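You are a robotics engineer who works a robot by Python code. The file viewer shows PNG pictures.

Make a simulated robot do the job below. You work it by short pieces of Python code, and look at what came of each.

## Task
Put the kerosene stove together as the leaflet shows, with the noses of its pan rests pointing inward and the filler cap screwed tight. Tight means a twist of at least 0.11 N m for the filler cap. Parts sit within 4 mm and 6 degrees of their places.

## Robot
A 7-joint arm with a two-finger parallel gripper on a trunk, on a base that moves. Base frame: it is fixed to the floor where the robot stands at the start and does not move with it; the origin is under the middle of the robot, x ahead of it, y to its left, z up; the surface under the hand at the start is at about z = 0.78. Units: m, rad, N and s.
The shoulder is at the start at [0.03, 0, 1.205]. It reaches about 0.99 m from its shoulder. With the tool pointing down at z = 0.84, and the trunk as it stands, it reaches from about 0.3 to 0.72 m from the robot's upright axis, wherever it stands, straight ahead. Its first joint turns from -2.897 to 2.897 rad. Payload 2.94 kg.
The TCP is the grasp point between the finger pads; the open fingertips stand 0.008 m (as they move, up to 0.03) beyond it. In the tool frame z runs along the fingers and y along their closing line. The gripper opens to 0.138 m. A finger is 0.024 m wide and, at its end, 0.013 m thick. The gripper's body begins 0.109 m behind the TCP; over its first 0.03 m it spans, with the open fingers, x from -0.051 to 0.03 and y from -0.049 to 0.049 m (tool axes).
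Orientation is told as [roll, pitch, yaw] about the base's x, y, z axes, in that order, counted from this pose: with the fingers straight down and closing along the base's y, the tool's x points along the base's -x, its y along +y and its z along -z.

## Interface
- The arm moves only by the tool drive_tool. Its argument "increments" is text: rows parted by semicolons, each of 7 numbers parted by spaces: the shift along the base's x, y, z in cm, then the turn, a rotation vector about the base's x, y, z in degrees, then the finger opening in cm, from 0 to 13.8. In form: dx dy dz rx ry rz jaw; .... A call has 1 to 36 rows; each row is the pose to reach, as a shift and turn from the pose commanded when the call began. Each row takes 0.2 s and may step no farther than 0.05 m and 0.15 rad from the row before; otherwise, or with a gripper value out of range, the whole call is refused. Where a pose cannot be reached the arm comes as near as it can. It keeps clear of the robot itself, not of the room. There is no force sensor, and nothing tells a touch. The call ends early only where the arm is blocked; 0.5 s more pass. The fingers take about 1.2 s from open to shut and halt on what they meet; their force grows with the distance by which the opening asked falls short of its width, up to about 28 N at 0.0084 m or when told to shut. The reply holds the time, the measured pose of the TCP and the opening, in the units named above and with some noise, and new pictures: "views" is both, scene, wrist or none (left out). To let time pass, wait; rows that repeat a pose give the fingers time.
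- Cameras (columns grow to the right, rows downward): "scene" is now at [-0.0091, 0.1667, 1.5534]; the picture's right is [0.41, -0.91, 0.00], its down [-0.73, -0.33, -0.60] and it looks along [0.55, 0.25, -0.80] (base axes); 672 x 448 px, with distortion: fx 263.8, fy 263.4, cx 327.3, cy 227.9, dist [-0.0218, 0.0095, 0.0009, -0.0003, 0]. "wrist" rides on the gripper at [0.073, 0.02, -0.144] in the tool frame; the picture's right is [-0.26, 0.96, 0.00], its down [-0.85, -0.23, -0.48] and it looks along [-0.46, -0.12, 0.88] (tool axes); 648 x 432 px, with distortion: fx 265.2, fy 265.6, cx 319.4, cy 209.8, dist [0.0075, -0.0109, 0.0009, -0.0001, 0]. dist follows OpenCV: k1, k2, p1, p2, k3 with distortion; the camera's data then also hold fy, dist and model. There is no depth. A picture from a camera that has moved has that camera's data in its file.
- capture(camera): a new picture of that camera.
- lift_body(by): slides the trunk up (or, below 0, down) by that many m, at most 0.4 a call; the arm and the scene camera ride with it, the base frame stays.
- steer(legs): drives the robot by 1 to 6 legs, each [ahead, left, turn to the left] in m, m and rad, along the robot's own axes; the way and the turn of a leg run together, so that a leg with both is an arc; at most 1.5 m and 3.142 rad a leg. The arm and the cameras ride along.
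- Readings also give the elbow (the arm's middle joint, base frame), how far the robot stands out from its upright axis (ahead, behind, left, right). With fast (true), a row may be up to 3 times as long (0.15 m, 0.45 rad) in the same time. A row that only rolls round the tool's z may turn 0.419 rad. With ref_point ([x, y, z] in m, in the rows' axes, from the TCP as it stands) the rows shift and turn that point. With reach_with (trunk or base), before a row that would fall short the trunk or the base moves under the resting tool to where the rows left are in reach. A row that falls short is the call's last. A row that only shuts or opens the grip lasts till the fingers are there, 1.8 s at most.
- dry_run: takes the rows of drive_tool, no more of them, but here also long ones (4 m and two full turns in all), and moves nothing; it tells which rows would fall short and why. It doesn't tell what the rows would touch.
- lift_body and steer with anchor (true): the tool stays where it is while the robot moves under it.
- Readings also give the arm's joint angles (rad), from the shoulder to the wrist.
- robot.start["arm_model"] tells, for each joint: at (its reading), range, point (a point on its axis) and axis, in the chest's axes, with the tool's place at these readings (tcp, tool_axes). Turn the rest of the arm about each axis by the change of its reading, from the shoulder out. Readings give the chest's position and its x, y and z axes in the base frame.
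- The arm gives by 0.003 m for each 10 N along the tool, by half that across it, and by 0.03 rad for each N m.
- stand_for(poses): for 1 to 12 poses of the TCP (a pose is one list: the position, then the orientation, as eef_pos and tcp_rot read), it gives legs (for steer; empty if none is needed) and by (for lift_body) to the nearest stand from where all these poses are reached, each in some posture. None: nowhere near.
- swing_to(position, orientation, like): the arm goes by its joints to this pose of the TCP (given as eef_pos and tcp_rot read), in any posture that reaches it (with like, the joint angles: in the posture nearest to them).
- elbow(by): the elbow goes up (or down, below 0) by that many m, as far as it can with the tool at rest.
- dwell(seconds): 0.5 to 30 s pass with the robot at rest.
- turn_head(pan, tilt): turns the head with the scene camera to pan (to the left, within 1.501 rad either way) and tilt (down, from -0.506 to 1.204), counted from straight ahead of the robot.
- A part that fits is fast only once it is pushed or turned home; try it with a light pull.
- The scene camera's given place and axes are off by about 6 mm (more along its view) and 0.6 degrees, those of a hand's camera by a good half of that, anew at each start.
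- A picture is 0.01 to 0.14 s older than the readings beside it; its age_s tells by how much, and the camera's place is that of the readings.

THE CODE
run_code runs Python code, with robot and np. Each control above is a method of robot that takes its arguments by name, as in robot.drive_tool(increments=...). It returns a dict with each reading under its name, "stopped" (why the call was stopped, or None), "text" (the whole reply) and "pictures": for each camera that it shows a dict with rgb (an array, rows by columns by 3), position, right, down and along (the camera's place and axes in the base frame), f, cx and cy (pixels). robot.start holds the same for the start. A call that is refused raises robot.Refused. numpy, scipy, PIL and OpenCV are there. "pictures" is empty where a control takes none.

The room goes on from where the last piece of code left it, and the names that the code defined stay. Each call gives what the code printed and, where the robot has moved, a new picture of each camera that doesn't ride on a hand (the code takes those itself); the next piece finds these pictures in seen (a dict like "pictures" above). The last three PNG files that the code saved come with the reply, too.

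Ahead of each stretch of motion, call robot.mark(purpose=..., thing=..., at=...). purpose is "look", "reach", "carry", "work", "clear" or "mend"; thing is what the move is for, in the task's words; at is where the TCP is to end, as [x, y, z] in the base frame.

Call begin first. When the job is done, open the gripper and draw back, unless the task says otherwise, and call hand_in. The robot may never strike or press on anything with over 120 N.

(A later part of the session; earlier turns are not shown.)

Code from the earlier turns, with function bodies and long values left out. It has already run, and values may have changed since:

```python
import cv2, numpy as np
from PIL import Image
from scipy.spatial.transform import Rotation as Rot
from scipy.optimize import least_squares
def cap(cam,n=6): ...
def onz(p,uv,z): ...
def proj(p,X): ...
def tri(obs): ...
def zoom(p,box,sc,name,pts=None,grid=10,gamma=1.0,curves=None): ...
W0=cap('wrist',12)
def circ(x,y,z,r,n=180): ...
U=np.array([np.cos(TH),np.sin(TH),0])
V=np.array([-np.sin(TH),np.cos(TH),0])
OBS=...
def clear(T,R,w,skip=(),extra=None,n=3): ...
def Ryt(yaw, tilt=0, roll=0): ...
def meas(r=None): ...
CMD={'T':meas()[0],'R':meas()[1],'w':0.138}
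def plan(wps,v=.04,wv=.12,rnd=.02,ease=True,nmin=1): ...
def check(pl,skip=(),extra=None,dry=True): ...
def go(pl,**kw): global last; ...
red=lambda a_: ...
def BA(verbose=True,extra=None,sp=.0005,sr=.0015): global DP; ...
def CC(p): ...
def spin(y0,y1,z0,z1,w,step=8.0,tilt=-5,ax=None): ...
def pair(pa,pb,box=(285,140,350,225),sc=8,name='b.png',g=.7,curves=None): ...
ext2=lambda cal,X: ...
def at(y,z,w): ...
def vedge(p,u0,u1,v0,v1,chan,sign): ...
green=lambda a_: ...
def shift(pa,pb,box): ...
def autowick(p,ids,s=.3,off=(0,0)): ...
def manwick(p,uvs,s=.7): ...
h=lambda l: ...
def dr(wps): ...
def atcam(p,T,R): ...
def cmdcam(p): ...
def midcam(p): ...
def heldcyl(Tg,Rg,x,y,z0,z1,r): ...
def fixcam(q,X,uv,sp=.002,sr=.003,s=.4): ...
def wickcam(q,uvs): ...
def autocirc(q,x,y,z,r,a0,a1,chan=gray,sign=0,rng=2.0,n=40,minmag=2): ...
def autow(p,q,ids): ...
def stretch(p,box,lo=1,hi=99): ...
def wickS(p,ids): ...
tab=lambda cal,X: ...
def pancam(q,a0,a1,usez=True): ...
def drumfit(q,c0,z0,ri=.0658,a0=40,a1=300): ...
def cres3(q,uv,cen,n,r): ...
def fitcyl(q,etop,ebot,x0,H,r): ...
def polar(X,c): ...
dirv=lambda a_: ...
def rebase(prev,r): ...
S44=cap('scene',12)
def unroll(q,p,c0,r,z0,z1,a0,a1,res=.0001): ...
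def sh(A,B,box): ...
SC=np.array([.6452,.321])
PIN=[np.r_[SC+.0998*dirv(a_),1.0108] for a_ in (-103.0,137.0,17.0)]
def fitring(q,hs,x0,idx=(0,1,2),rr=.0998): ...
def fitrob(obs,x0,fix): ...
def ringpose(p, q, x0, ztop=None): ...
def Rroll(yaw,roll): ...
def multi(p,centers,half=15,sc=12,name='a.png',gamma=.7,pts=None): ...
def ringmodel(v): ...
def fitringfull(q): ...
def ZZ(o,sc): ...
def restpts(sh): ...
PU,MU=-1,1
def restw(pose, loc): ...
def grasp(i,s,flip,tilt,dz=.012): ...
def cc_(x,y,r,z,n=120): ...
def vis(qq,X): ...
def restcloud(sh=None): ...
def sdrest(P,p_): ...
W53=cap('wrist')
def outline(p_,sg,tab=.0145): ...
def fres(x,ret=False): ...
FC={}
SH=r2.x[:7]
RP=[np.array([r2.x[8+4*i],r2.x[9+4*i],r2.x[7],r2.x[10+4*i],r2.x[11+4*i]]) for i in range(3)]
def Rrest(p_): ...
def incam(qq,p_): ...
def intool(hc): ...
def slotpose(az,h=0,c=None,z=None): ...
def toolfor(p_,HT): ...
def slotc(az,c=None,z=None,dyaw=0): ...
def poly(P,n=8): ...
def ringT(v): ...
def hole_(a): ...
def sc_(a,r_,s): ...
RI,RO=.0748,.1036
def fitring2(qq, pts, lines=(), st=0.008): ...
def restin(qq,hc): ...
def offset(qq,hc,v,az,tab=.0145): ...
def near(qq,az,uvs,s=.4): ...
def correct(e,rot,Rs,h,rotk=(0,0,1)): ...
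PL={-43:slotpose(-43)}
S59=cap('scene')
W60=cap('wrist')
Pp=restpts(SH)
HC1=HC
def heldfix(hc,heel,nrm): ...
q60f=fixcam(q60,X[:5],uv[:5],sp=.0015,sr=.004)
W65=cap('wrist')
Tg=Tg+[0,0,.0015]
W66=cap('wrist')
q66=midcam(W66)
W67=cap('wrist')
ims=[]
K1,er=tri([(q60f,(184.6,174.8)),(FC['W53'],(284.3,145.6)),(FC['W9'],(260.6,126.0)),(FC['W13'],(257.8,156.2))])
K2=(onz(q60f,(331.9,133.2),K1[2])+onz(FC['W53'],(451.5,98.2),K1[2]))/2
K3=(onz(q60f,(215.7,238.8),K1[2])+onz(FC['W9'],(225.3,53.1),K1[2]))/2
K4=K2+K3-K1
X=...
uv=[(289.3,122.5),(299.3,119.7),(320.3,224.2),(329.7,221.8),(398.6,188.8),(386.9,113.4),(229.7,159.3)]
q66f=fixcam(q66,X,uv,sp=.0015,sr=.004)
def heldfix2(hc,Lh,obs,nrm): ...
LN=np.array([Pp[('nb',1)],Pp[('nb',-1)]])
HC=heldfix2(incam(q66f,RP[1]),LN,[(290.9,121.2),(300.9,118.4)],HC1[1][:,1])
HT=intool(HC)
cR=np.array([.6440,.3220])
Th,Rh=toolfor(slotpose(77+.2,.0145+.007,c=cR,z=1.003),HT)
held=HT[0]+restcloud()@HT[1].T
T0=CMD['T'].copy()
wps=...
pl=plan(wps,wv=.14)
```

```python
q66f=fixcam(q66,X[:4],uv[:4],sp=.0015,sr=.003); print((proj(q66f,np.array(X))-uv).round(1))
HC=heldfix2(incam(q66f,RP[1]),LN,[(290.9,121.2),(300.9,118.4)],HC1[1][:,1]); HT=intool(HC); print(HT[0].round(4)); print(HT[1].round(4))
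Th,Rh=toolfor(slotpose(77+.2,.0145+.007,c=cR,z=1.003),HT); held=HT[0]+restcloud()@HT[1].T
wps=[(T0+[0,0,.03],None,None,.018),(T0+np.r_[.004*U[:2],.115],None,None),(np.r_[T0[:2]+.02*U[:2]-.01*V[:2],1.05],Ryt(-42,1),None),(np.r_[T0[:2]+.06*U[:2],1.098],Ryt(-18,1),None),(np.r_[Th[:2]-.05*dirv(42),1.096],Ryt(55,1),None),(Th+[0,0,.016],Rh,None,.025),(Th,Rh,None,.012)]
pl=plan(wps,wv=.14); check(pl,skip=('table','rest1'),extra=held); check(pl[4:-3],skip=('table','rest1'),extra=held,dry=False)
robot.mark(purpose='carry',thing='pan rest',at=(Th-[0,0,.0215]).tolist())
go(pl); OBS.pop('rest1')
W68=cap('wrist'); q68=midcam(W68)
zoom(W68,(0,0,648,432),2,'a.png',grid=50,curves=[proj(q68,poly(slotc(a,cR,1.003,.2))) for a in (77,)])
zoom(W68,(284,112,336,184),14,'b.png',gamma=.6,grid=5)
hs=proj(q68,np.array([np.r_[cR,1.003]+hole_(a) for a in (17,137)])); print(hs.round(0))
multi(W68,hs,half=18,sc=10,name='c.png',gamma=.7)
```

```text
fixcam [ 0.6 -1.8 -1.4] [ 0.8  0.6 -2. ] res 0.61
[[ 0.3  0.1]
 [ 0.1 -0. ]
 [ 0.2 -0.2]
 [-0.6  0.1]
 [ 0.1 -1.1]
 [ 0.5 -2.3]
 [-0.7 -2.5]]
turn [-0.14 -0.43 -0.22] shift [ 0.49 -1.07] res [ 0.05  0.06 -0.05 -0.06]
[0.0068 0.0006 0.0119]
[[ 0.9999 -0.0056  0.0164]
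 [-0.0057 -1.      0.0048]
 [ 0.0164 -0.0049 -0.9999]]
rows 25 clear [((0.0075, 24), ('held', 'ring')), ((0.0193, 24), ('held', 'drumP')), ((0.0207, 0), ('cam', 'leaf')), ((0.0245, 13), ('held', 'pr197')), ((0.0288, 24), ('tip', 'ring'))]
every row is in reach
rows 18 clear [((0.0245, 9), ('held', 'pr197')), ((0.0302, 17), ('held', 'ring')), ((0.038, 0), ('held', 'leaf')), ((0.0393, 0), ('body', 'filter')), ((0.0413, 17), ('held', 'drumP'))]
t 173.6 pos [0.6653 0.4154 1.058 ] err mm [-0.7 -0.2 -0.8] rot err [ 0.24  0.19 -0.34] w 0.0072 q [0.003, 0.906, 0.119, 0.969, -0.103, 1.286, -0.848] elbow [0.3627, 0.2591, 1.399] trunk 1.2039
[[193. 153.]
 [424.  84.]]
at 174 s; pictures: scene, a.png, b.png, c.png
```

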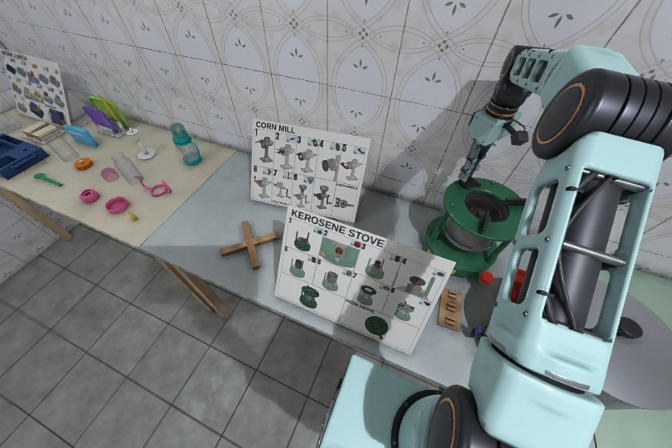

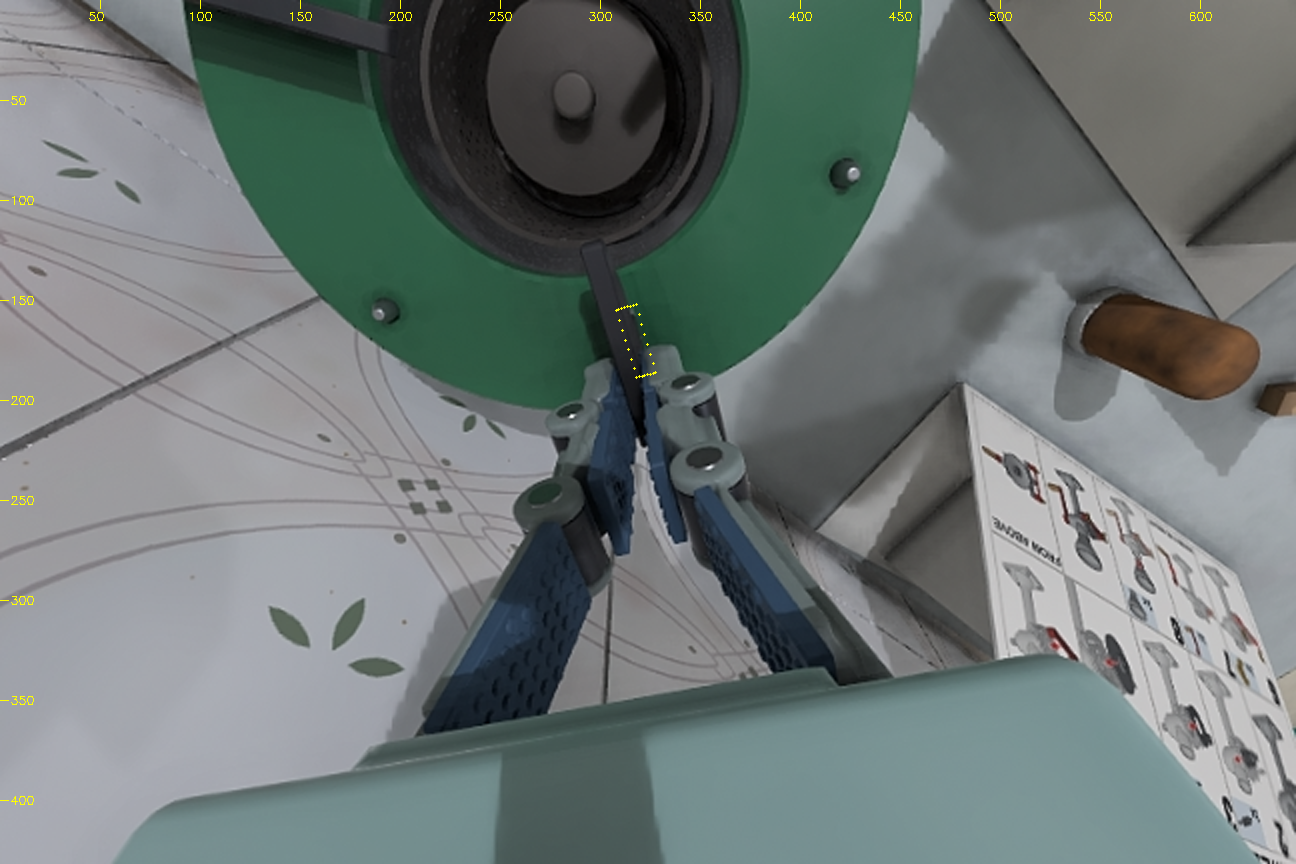

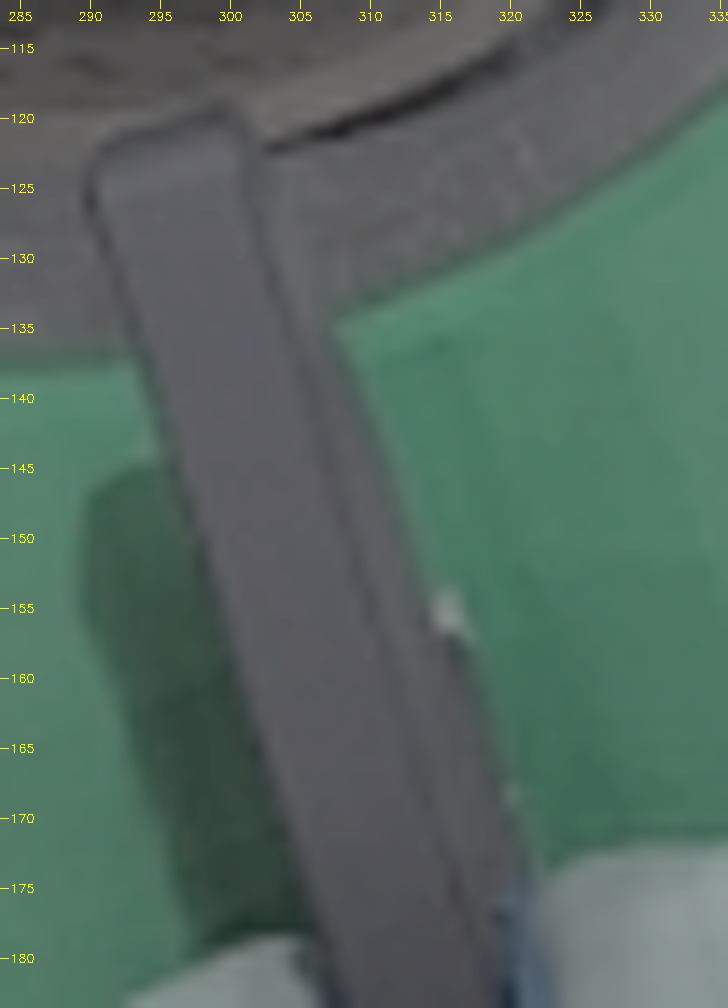

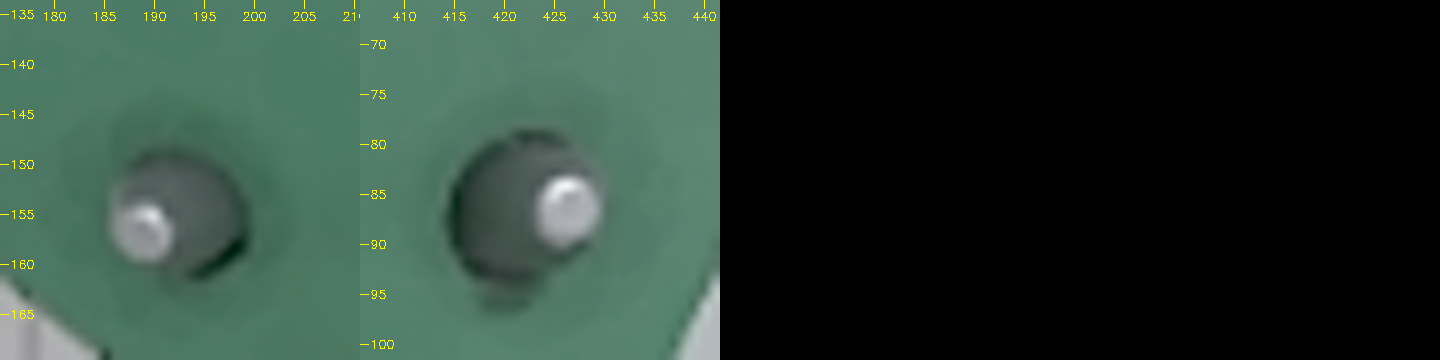

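```python
zoom(W68,(308,148,328,176),32,'b.png',gamma=.6,grid=2)
kk=[s for s in (-1,1) if np.linalg.norm(proj(q68,np.r_[cR,1.003]+sc_(77,RI,s))-[316.2,153.3])<5]; print(kk); k3=kk[0]
pts=[(hole_(17),(192.5,155.0),.4),(hole_(137),(421.4,86.2),.4)]
va=fitring2(q68,pts,st=.003); offset(q68,HC,va,77)
v68=fitring2(q68,pts+[(sc_(77,RI,k3),(316.3,153.3),.4)],[(sc_(77,RI,k3),sc_(77,RO,k3),(320.9,168),.4)],st=.003); e,rot,Rs=offset(q68,HC,v68,77)
P,Rr=restin(q68,HC); tabp=P+np.array([[SH[3],b,-SH[5]-c] for b in (-.003,) for c in (.01,.012,.0145)])@Rr.T; print(proj(q68,tabp).round(1))
```

```text
[1]
ring [0.6461 0.3227 1.0024 0.     0.     0.0057] res [ 0. -0.  0.  0.]
tab bottom in slot frame (in, left, up) mm [ 1.44 -1.32  7.24] rot [-0.1   0.12 -0.38]
ring [ 6.4590e-01  3.2280e-01  1.0022e+00 -5.0000e-04 -1.6000e-03  5.9000e-03] res [ 0.9 -0.2  0.6 -0.5 -0.5  0.4 -1.2]
tab bottom in slot frame (in, left, up) mm [ 1.43 -1.02  7.42] rot [-0.19  0.13 -0.39]
[[316.1 157.3]
 [316.1 156.5]
 [316.2 155.6]]
at 174 s; pictures: b.png
```

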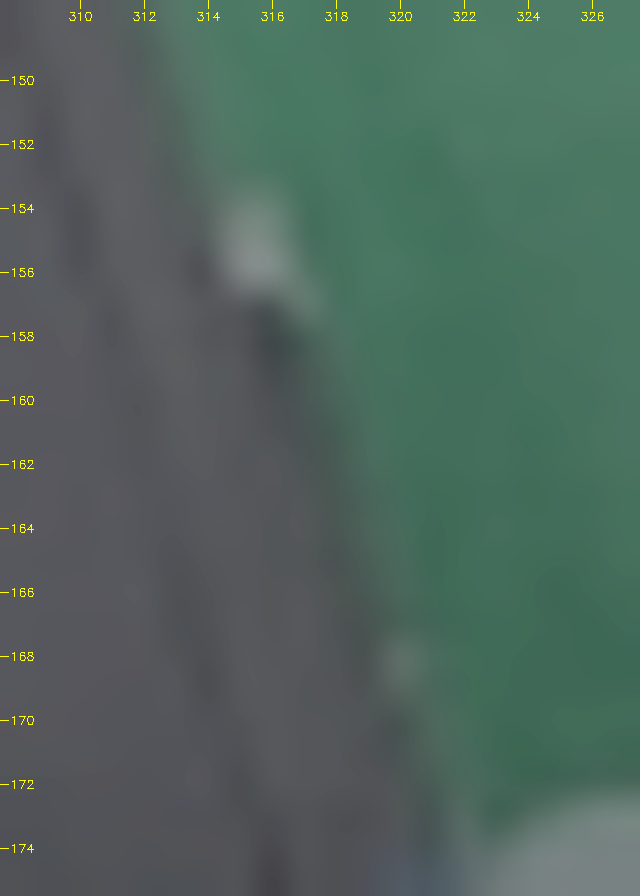

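```python
e[1]=-1.15e-3
T1,R1=correct(e,rot,Rs,.0015); print((T1-CMD['T'])*1000)
go([(T1,R1,0.0)])
W69=cap('wrist'); q69=midcam(W69)
zoom(W69,(308,148,328,176),28,'b.png',gamma=.6,grid=2)
hs=proj(q69,np.array([v68[:3]+hole_(a) for a in (17,137)])); print(hs.round(0))
multi(W69,hs,half=14,sc=14,name='c.png',gamma=.7)
```

```text
[ 1.39965255  1.15449813 -5.9154992 ]
t 174.3 pos [0.6686 0.4159 1.0515] err mm [ 1.2 -0.9 -1.4] rot err [ 0.39  0.04 -0.27] w 0.0072 q [0.003, 0.916, 0.119, 0.962, -0.105, 1.281, -0.855] elbow [0.3658, 0.2608, 1.3952] trunk 1.2039
[[190. 153.]
 [427.  85.]]
at 174 s; pictures: scene, b.png, c.png
```

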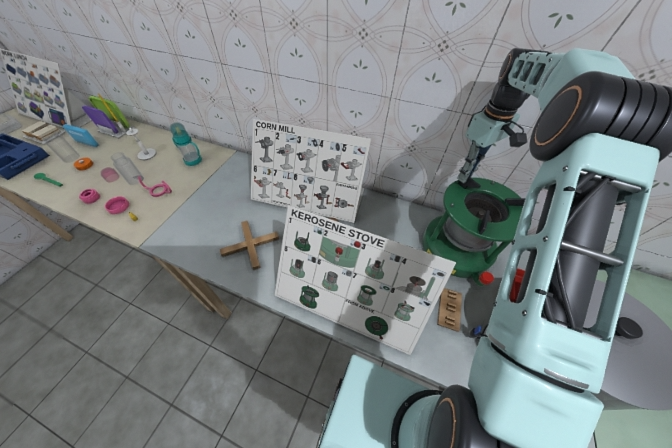

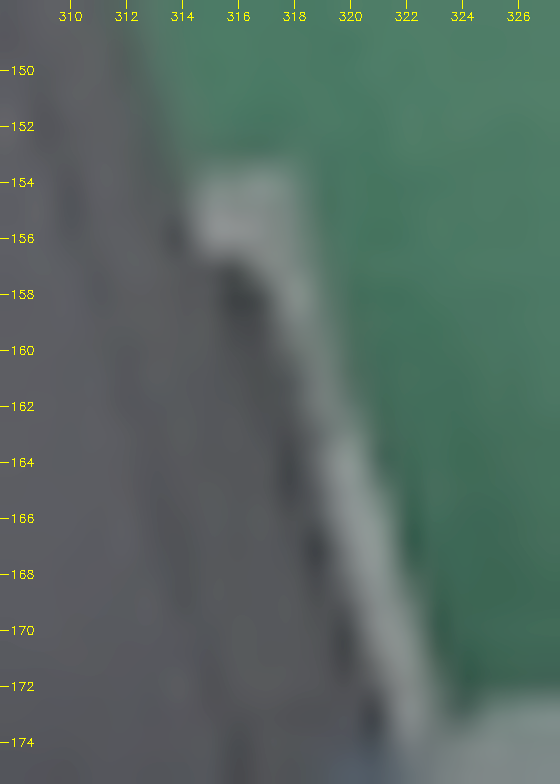

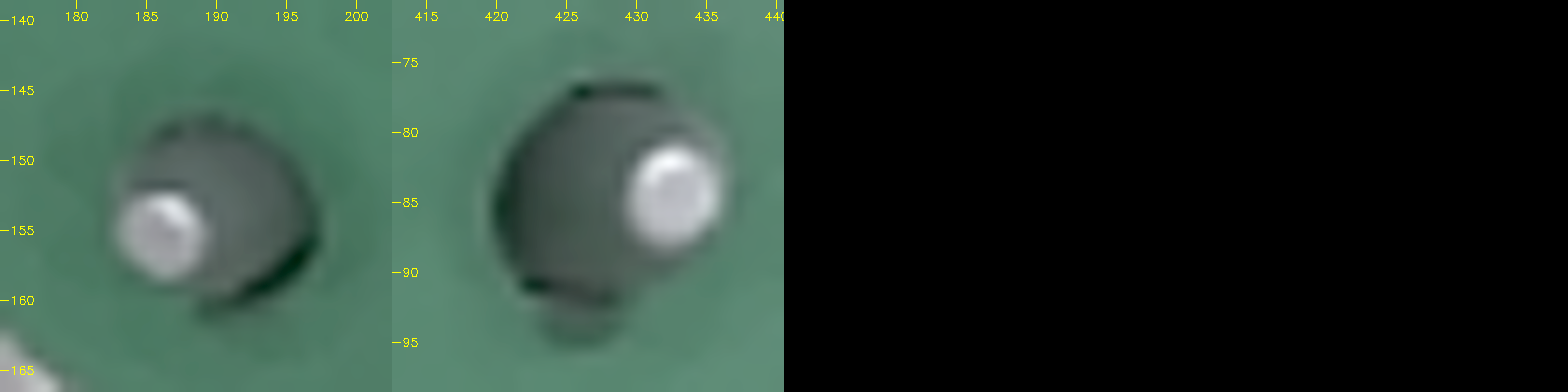

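```python
pts=[(hole_(17),(190.2,153.6),.4),(hole_(137),(427.3,84.4),.4)]
v69=fitring2(q69,pts+[(sc_(77,RI,k3),(318.1,153.1),.4)],[(sc_(77,RI,k3),sc_(77,RO,k3),(321.0,164),.4),(sc_(77,RI,k3),sc_(77,RO,k3),(323.1,172),.4)],st=.003); e,rot,Rs=offset(q69,HC,v69,77)
if abs(e[0])<.0008 and abs(e[1])<.0008:
    z0=meas()[0][2]; Ts=CMD['T'].copy()
    T1,R1=correct(e,rot,Rs,-.006,rotk=(0,0,0)); print((T1-Ts)*1000)
    r=go([(Ts+(T1-Ts)*f,R1,0.0) for f in (.55,1)])
    sank=z0-meas()[0][2]; print('sank',sank,r['chest axes'][2])
    W70=cap('wrist'); q70=midcam(W70)
    if sank>Ts[2]-T1[2]-.0018:
        T2=T1+[0,0,-.0095]; r=go([(T1+[0,0,-.006],R1,0.0),(T2,R1,0.0)]); print('sank',z0-meas()[0][2],r['chest axes'][2])
    W71=cap('wrist'); q71=midcam(W71)
    pair(W70,W71,box=(284,112,336,184),sc=12,name='b.png',g=.55)
    hs=proj(q71,np.array([v69[:3]+hole_(a) for a in (17,137)])); print(hs.round(0))
    multi(W71,hs,half=14,sc=14,name='c.png',gamma=.7)
```

```text
ring [ 6.4590e-01  3.2270e-01  1.0022e+00 -4.0000e-04 -1.4000e-03  5.8000e-03] res [ 0.7 -0.   0.6 -0.2 -0.9  0.1 -0.4 -0. ]
tab bottom in slot frame (in, left, up) mm [-0.04  0.54  1.59] rot [-0.14  0.18  0.07]
[-0.522752    0.0773507  -7.58635387]
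t 175.0 pos [0.6676 0.416  1.0449] err mm [ 0.7 -0.8 -0.4] rot err [ 0.04  0.06 -0.44] w 0.0072 q [0.002, 0.922, 0.117, 0.976, -0.106, 1.264, -0.853] elbow [0.3655, 0.2652, 1.3944] trunk 1.2039
sank 0.006600000000000161 [0.0001, -0.0001, 1.0]
t 175.7 pos [0.6675 0.4166 1.0395] err mm [ 0.6 -0.2  3.7] rot err [-0.17 -0.07 -0.32] w 0.0072 q [0.0, 0.932, 0.115, 0.976, -0.11, 1.253, -0.852] elbow [0.3685, 0.264, 1.3942] trunk 1.2035
sank 0.01200000000000001 [-0.0008, -0.0004, 1.0]
[[180. 159.]
 [435.  87.]]
at 176 s; pictures: scene, b.png, c.png
```

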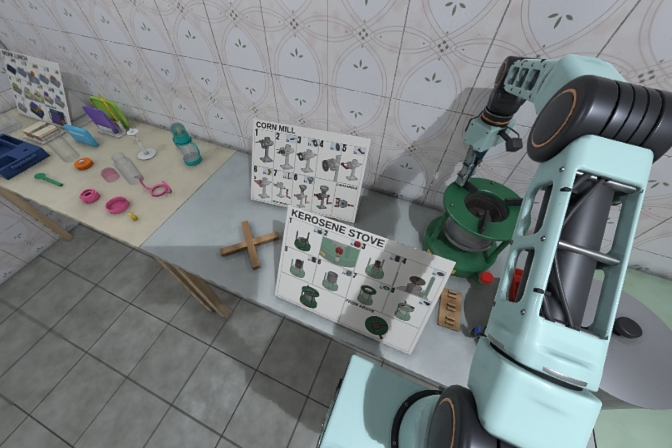

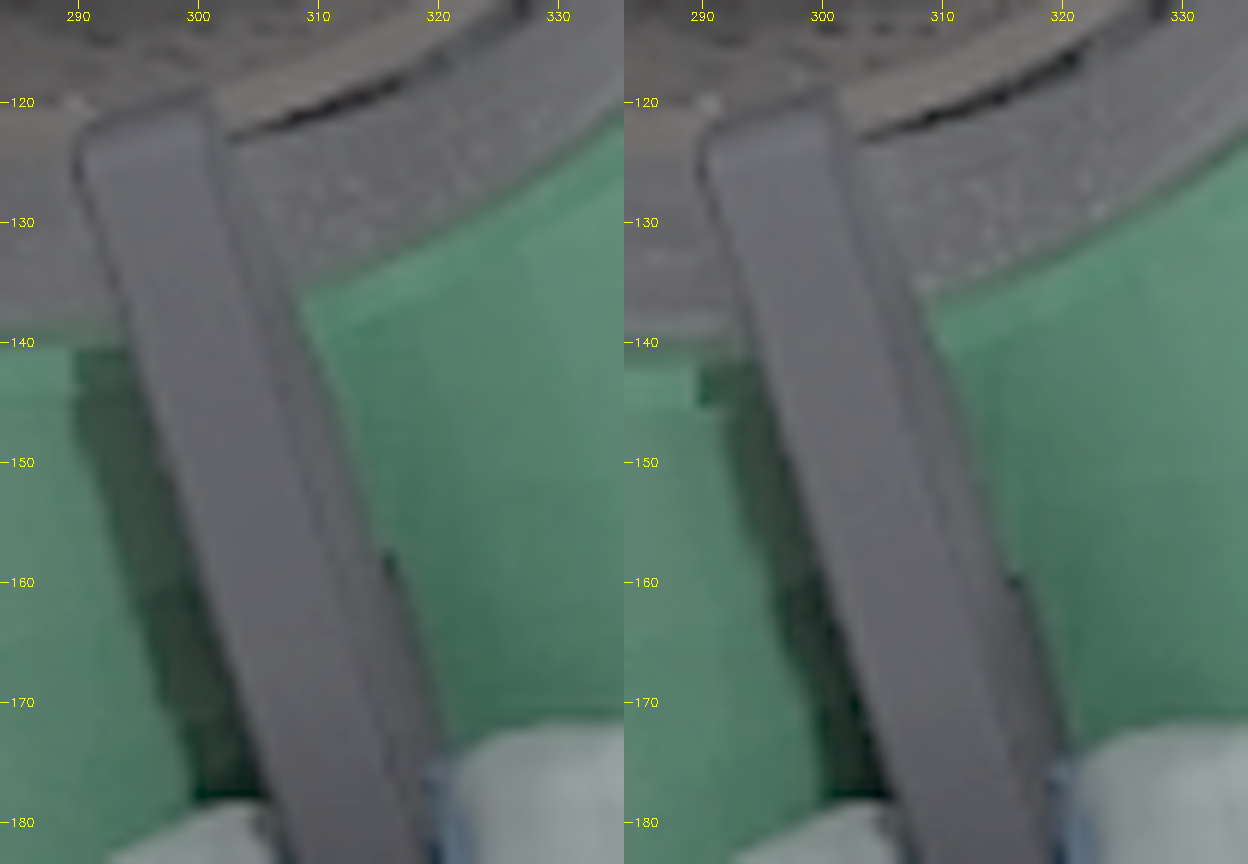

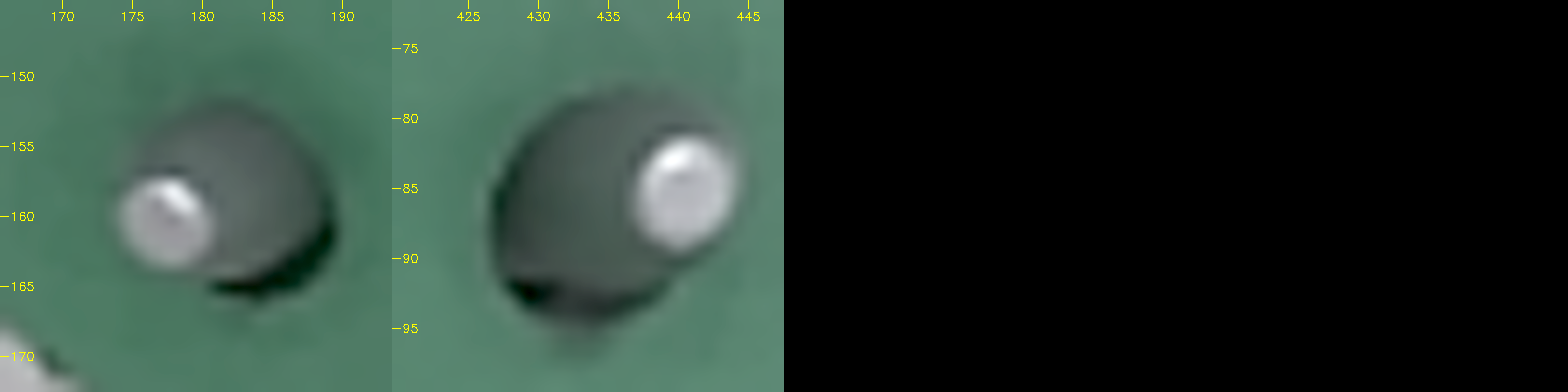

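```python
pts=[(hole_(17),(182.2,159.0),.4),(hole_(137),(434.5,86.3),.4)]
v71=fitring2(q71,pts,st=.003); e,rot,Rs=offset(q71,HC,v71,77)
zoom(W71,(0,0,648,432),2,'a.png',grid=50,curves=[proj(q71,circ(v71[0],v71[1],v71[2],r_)) for r_ in (.115,.059)])
zoom(W69,(0,0,648,432),2,'b.png',grid=50,curves=[proj(q69,circ(v69[0],v69[1],v69[2],r_)) for r_ in (.115,.059)])
S71=cap('scene')
pair(S59,S71,box=(440,165,535,250),sc=8,name='c.png')
```

```text
ring [0.6456 0.3229 1.0003 0.     0.     0.0034] res [-0.  0.  0.  0.]
tab bottom in slot frame (in, left, up) mm [  0.36  -0.08 -11.41] rot [ 0.04 -0.04  0.17]
at 176 s; pictures: a.png, b.png, c.png
```

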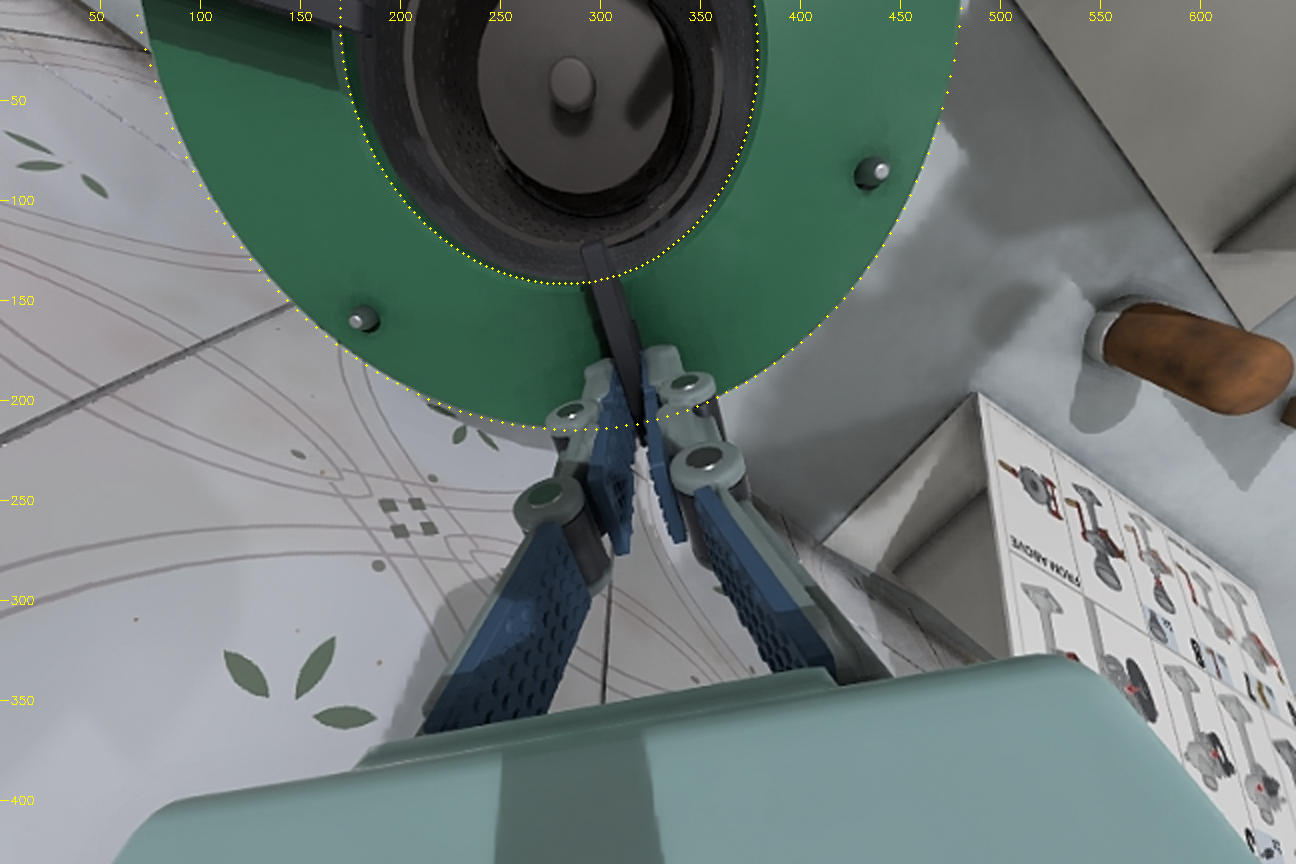

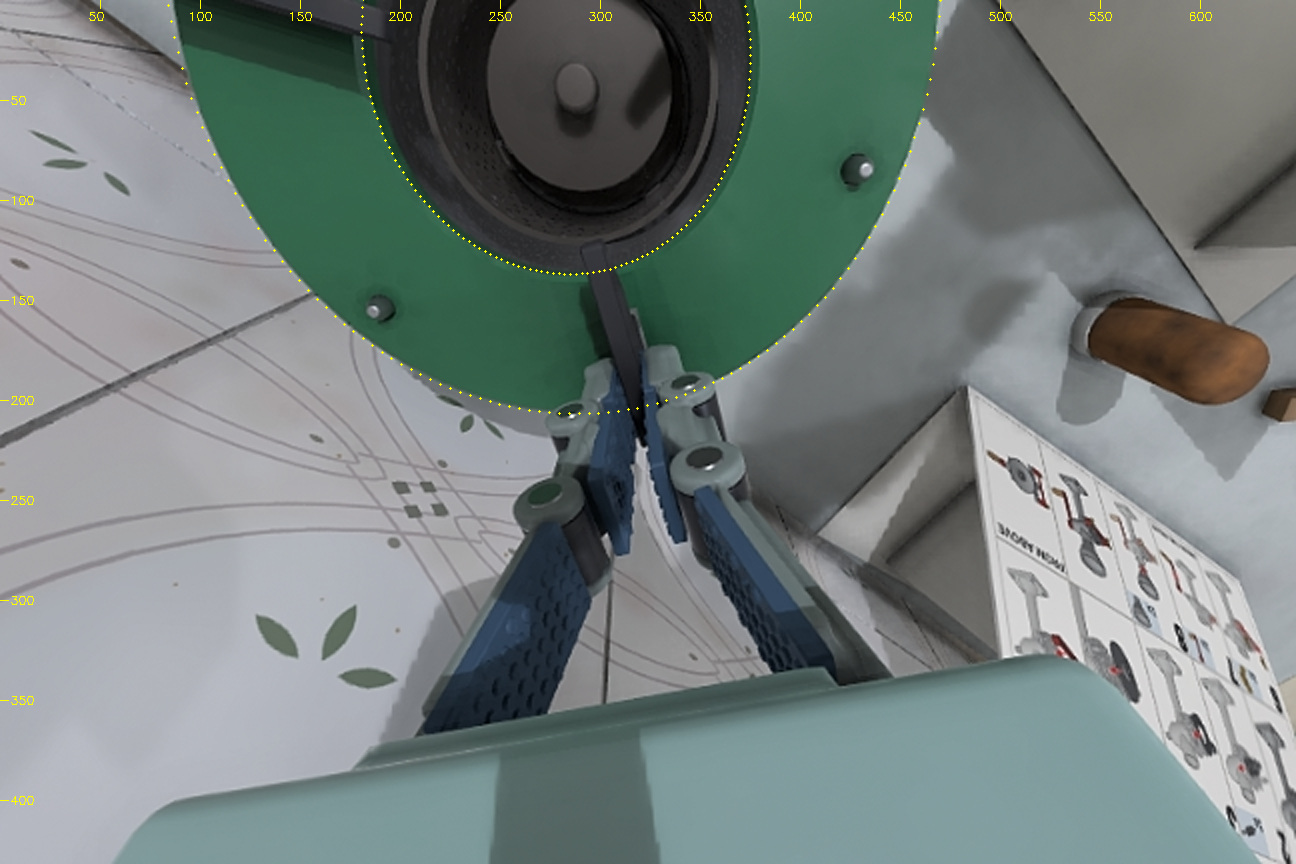

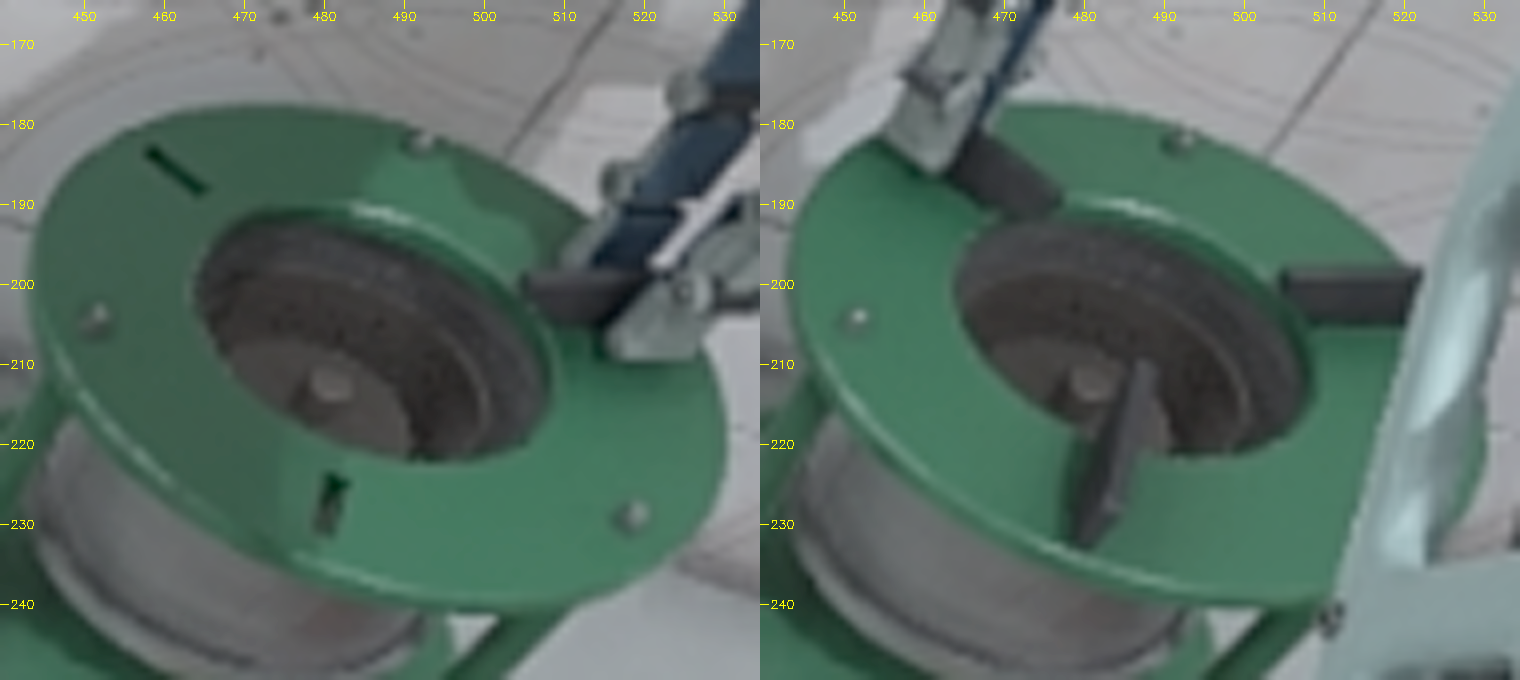

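```python
robot.mark(purpose='clear',thing='pan rest',at=(CMD['T']+[0,0,.04]).tolist())
go([(CMD['T']+[0,0,.005],CMD['R'],0.026)])
W72=cap('wrist'); q72=midcam(W72)
PL[77]=slotpose(77,c=cR); OBS['pr77']=lambda P:sdrest(P,PL[77])
zoom(W72,(250,100,400,250),7,'a.png',gamma=.6)
zoom(W68,(90,0,215,70),10,'b.png',gamma=.55)
zoom(W65,(255,305,325,365),16,'c.png',gamma=.55,grid=5)
```

```text
t 176.5 pos [0.6677 0.4168 1.0395] err mm [ 0.8 -0.  -1.3] rot err [-0.17 -0.07 -0.38] w 0.026 q [0.0, 0.927, 0.117, 0.979, -0.108, 1.251, -0.85] elbow [0.3675, 0.2626, 1.3956] trunk 1.2043
at 177 s; pictures: scene, a.png, b.png, c.png
```

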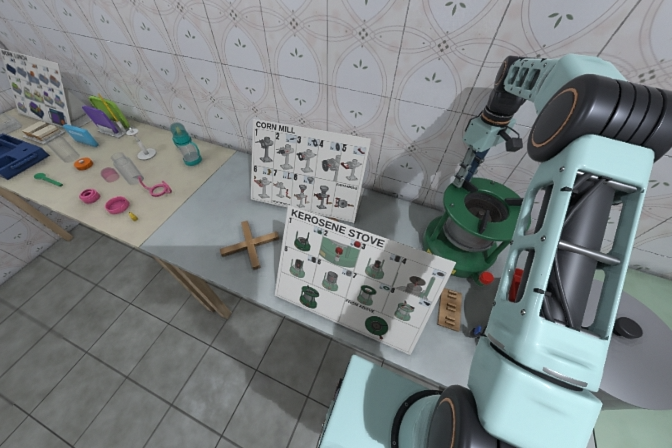

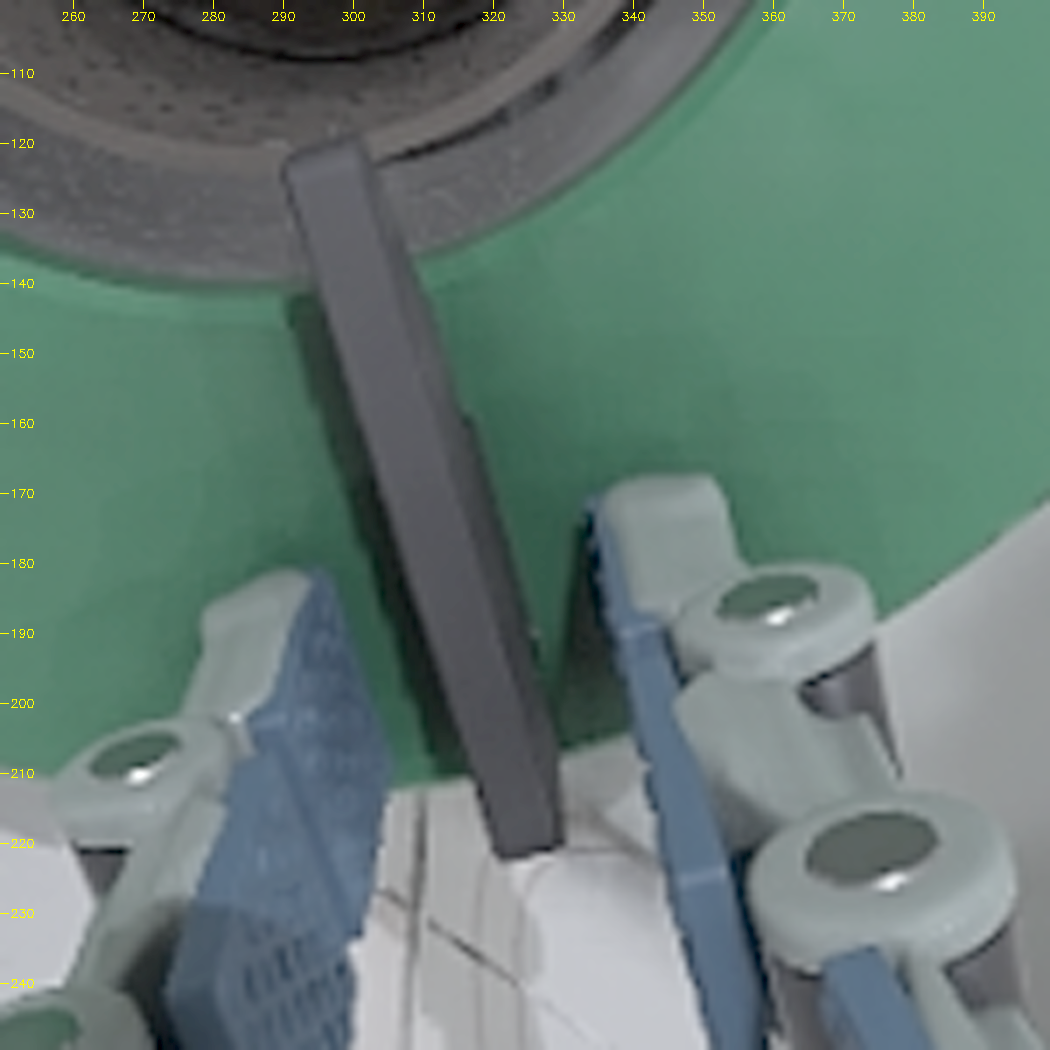

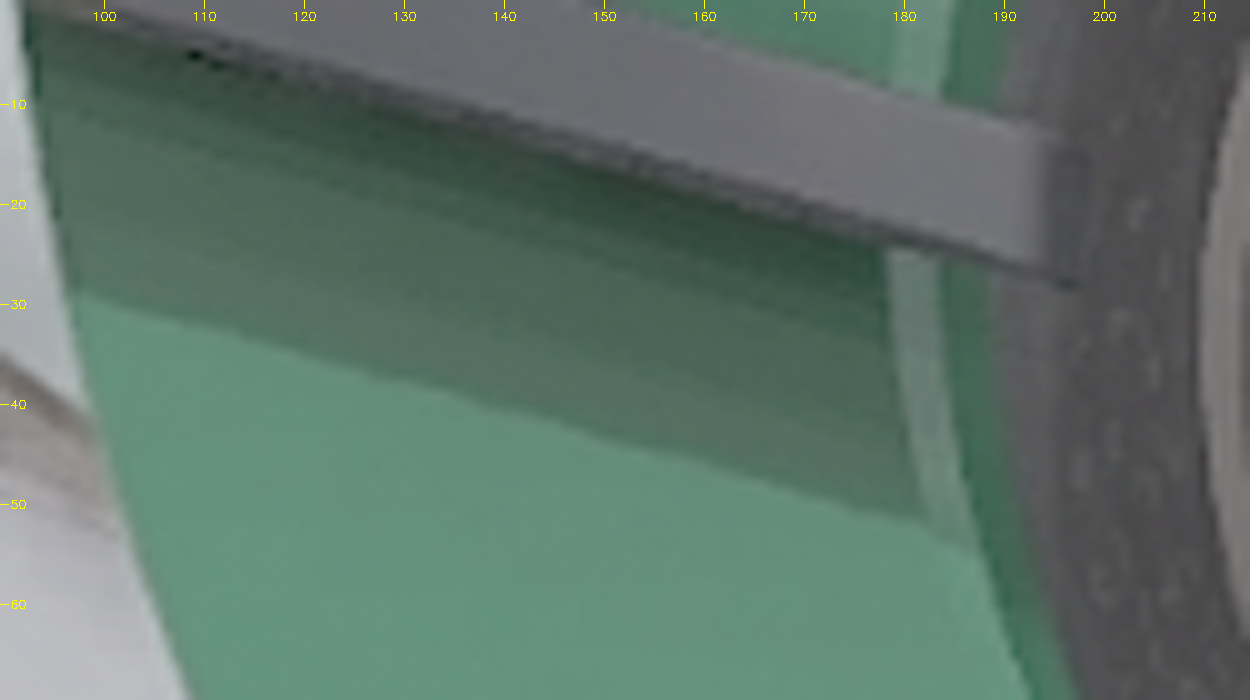

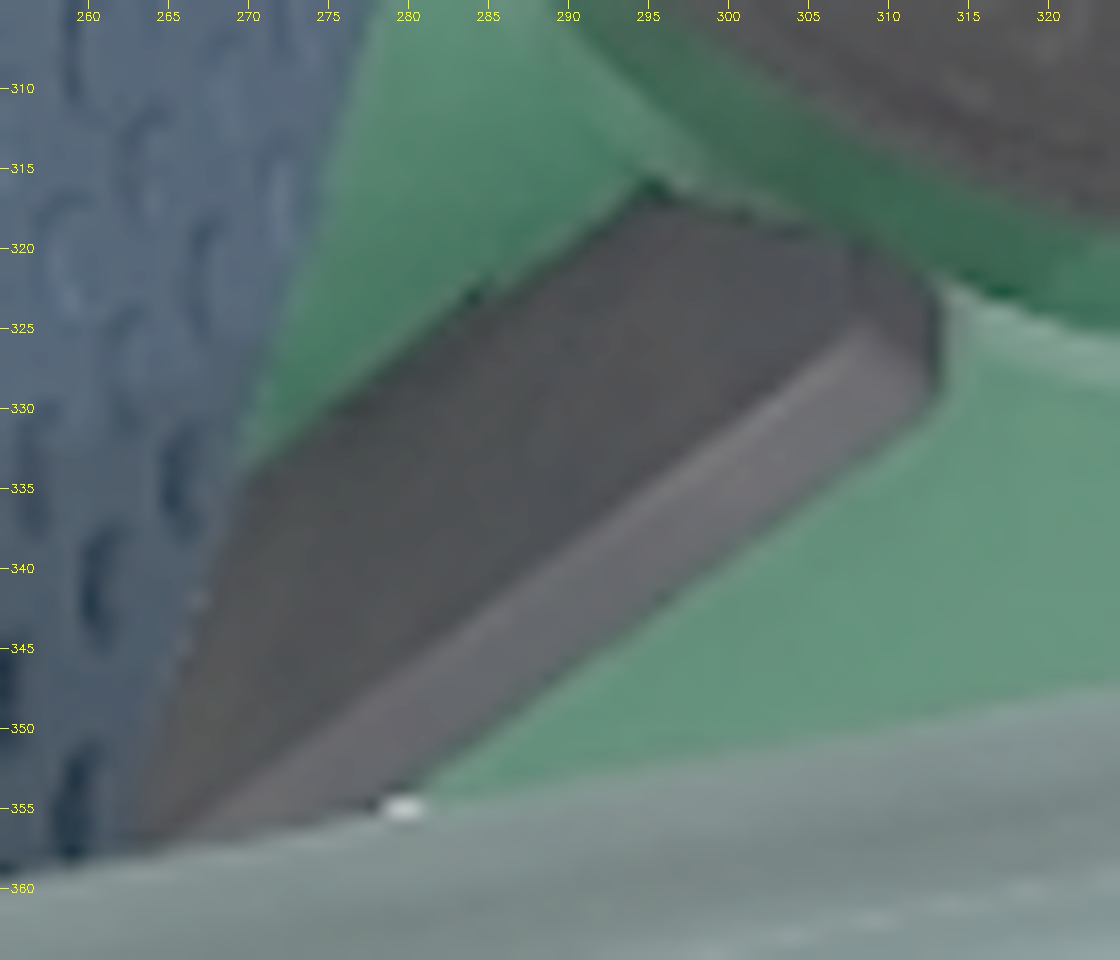

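```python
T0=CMD['T'].copy(); Te=np.array([.595,.305,1.17])
wps=[(T0+[0,0,.04],None,None,.022),(T0+[-.012,-.02,.075],None,.06),(Te,None,.138)]
pl=plan(wps); check(pl,skip=('table',))
robot.mark(purpose='clear',thing='kerosene stove',at=Te.tolist())
go(pl)
W73=cap('wrist',10); q73=midcam(W73); S73=cap('scene',10)
zoom(W73,(0,0,648,432),2,'a.png',grid=50,gamma=.8)
zoom(W73,(200,100,440,330),5,'b.png',grid=20,gamma=.6)
```

```text
rows 8 clear [((0.0091, 0), ('tip', 'pr77')), ((0.0176, 0), ('tip', 'ring')), ((0.0222, 0), ('fing', 'pr77')), ((0.0299, 0), ('body', 'wall')), ((0.033, 0), ('tip', 'drumP'))]
every row is in reach
t 178.6 pos [0.5955 0.3037 1.1686] err mm [ 0.5 -1.3 -1.4] rot err [ 0.15 -0.2  -0.32] w 0.1377 q [0.164, 0.48, 0.124, 1.386, -0.07, 1.288, -0.99] elbow [0.2717, 0.1909, 1.5101] trunk 1.2044
at 179 s; pictures: scene, a.png, b.png
```

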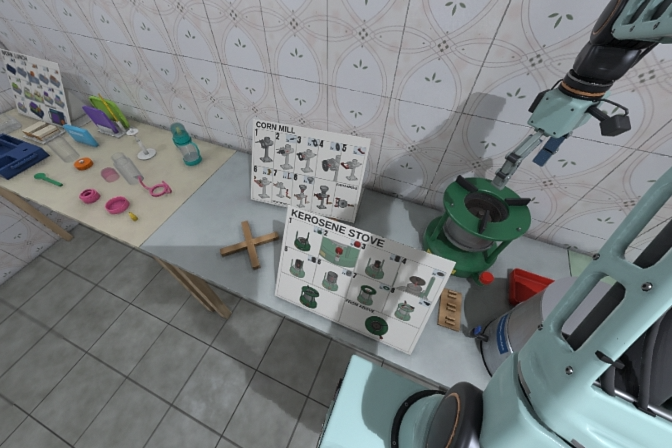

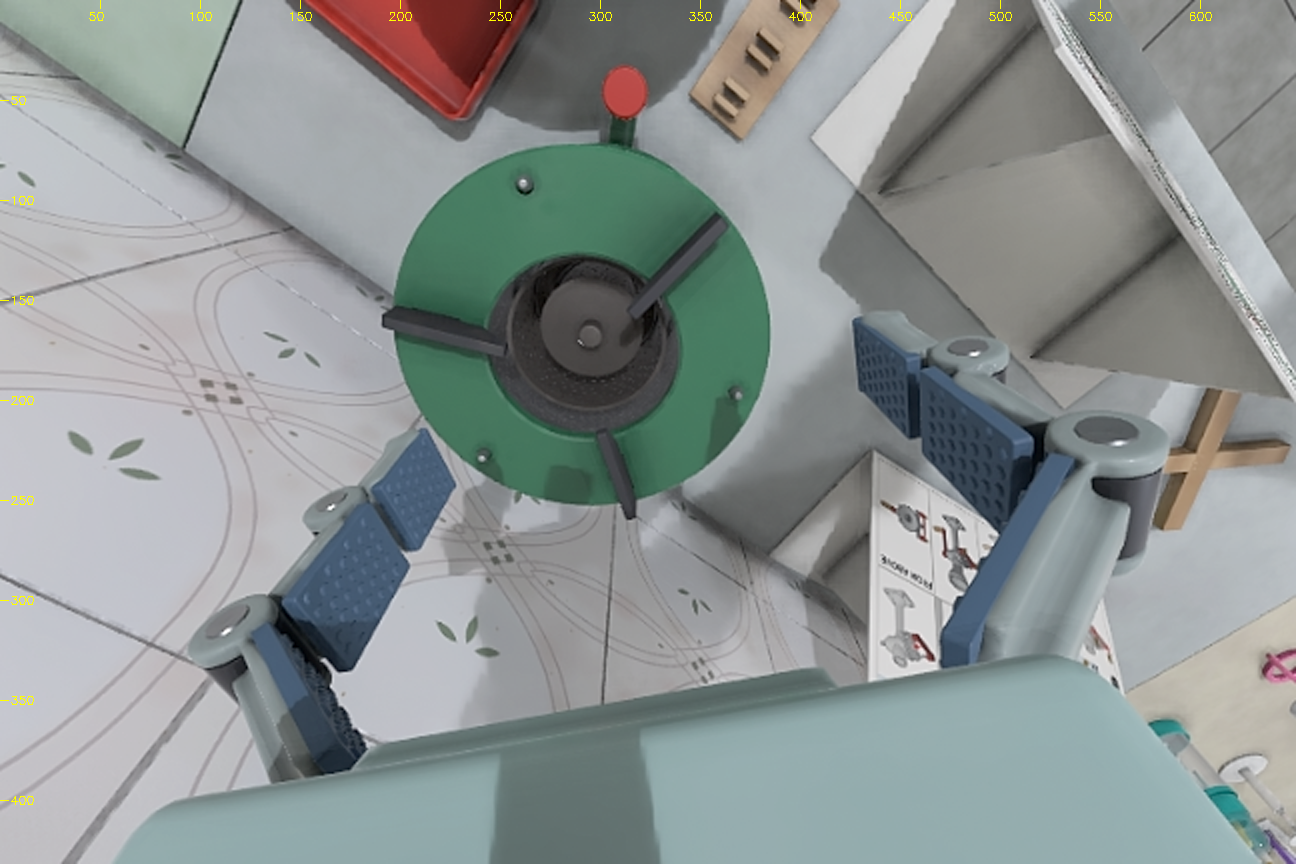

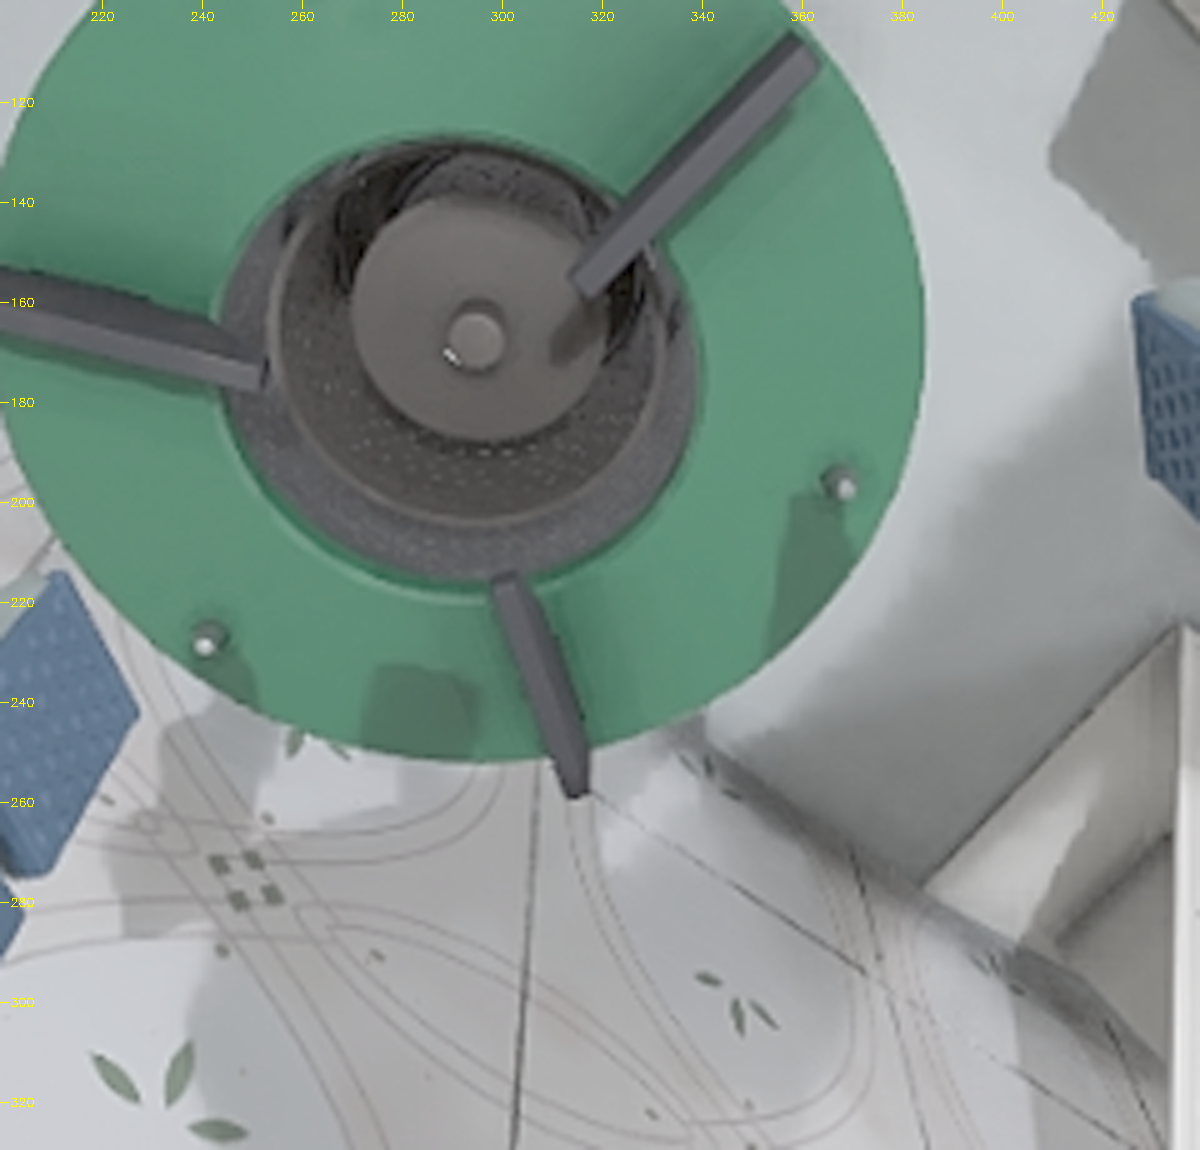

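```python
zz=ZZ((200,100),5)
uvp=[(262.0,91.0),zz(846,487),zz(205,645)]
multi(W73,[(262,92),(368,197),(241,228)],half=10,sc=16,name='c.png',gamma=.7)
print(proj(q73,np.array(PIN)).round(1),uvp)
qf=fixcam(q73,np.array(PIN),uvp)
cur=[proj(qf,outline(slotpose(a,c=SC,z=1.0015),sg,0)) for a in (-43,77,197) for sg in (1,-1)]+[proj(qf,circ(*SC,1.0015,r_,90)) for r_ in (.115,.059)]+[proj(qf,circ(*SC,.9706,.0065,14))]
zoom(W73,(180,60,395,270),5,'a.png',grid=20,gamma=.6,curves=cur)
zoom(S73,(270,195,465,360),7,'b.png',grid=0,gamma=1.0)
print(shift(S44,S73,(275,205,400,330)),shift(S44,S73,(435,290,470,335)))
```

```text
[[259.   90.7]
 [367.2 197.4]
 [238.7 228.6]] [(262.0, 91.0), (368.8, 197.0), (240.6, 228.6)]
fixcam [ 1.9 -1.3  1.2] [-0.5  0.3  0.7] res 0.38
(array([0.14, 0.07]), 0.967) (array([-0.43,  0.27]), 0.711)
at 179 s; pictures: c.png, a.png, b.png
```

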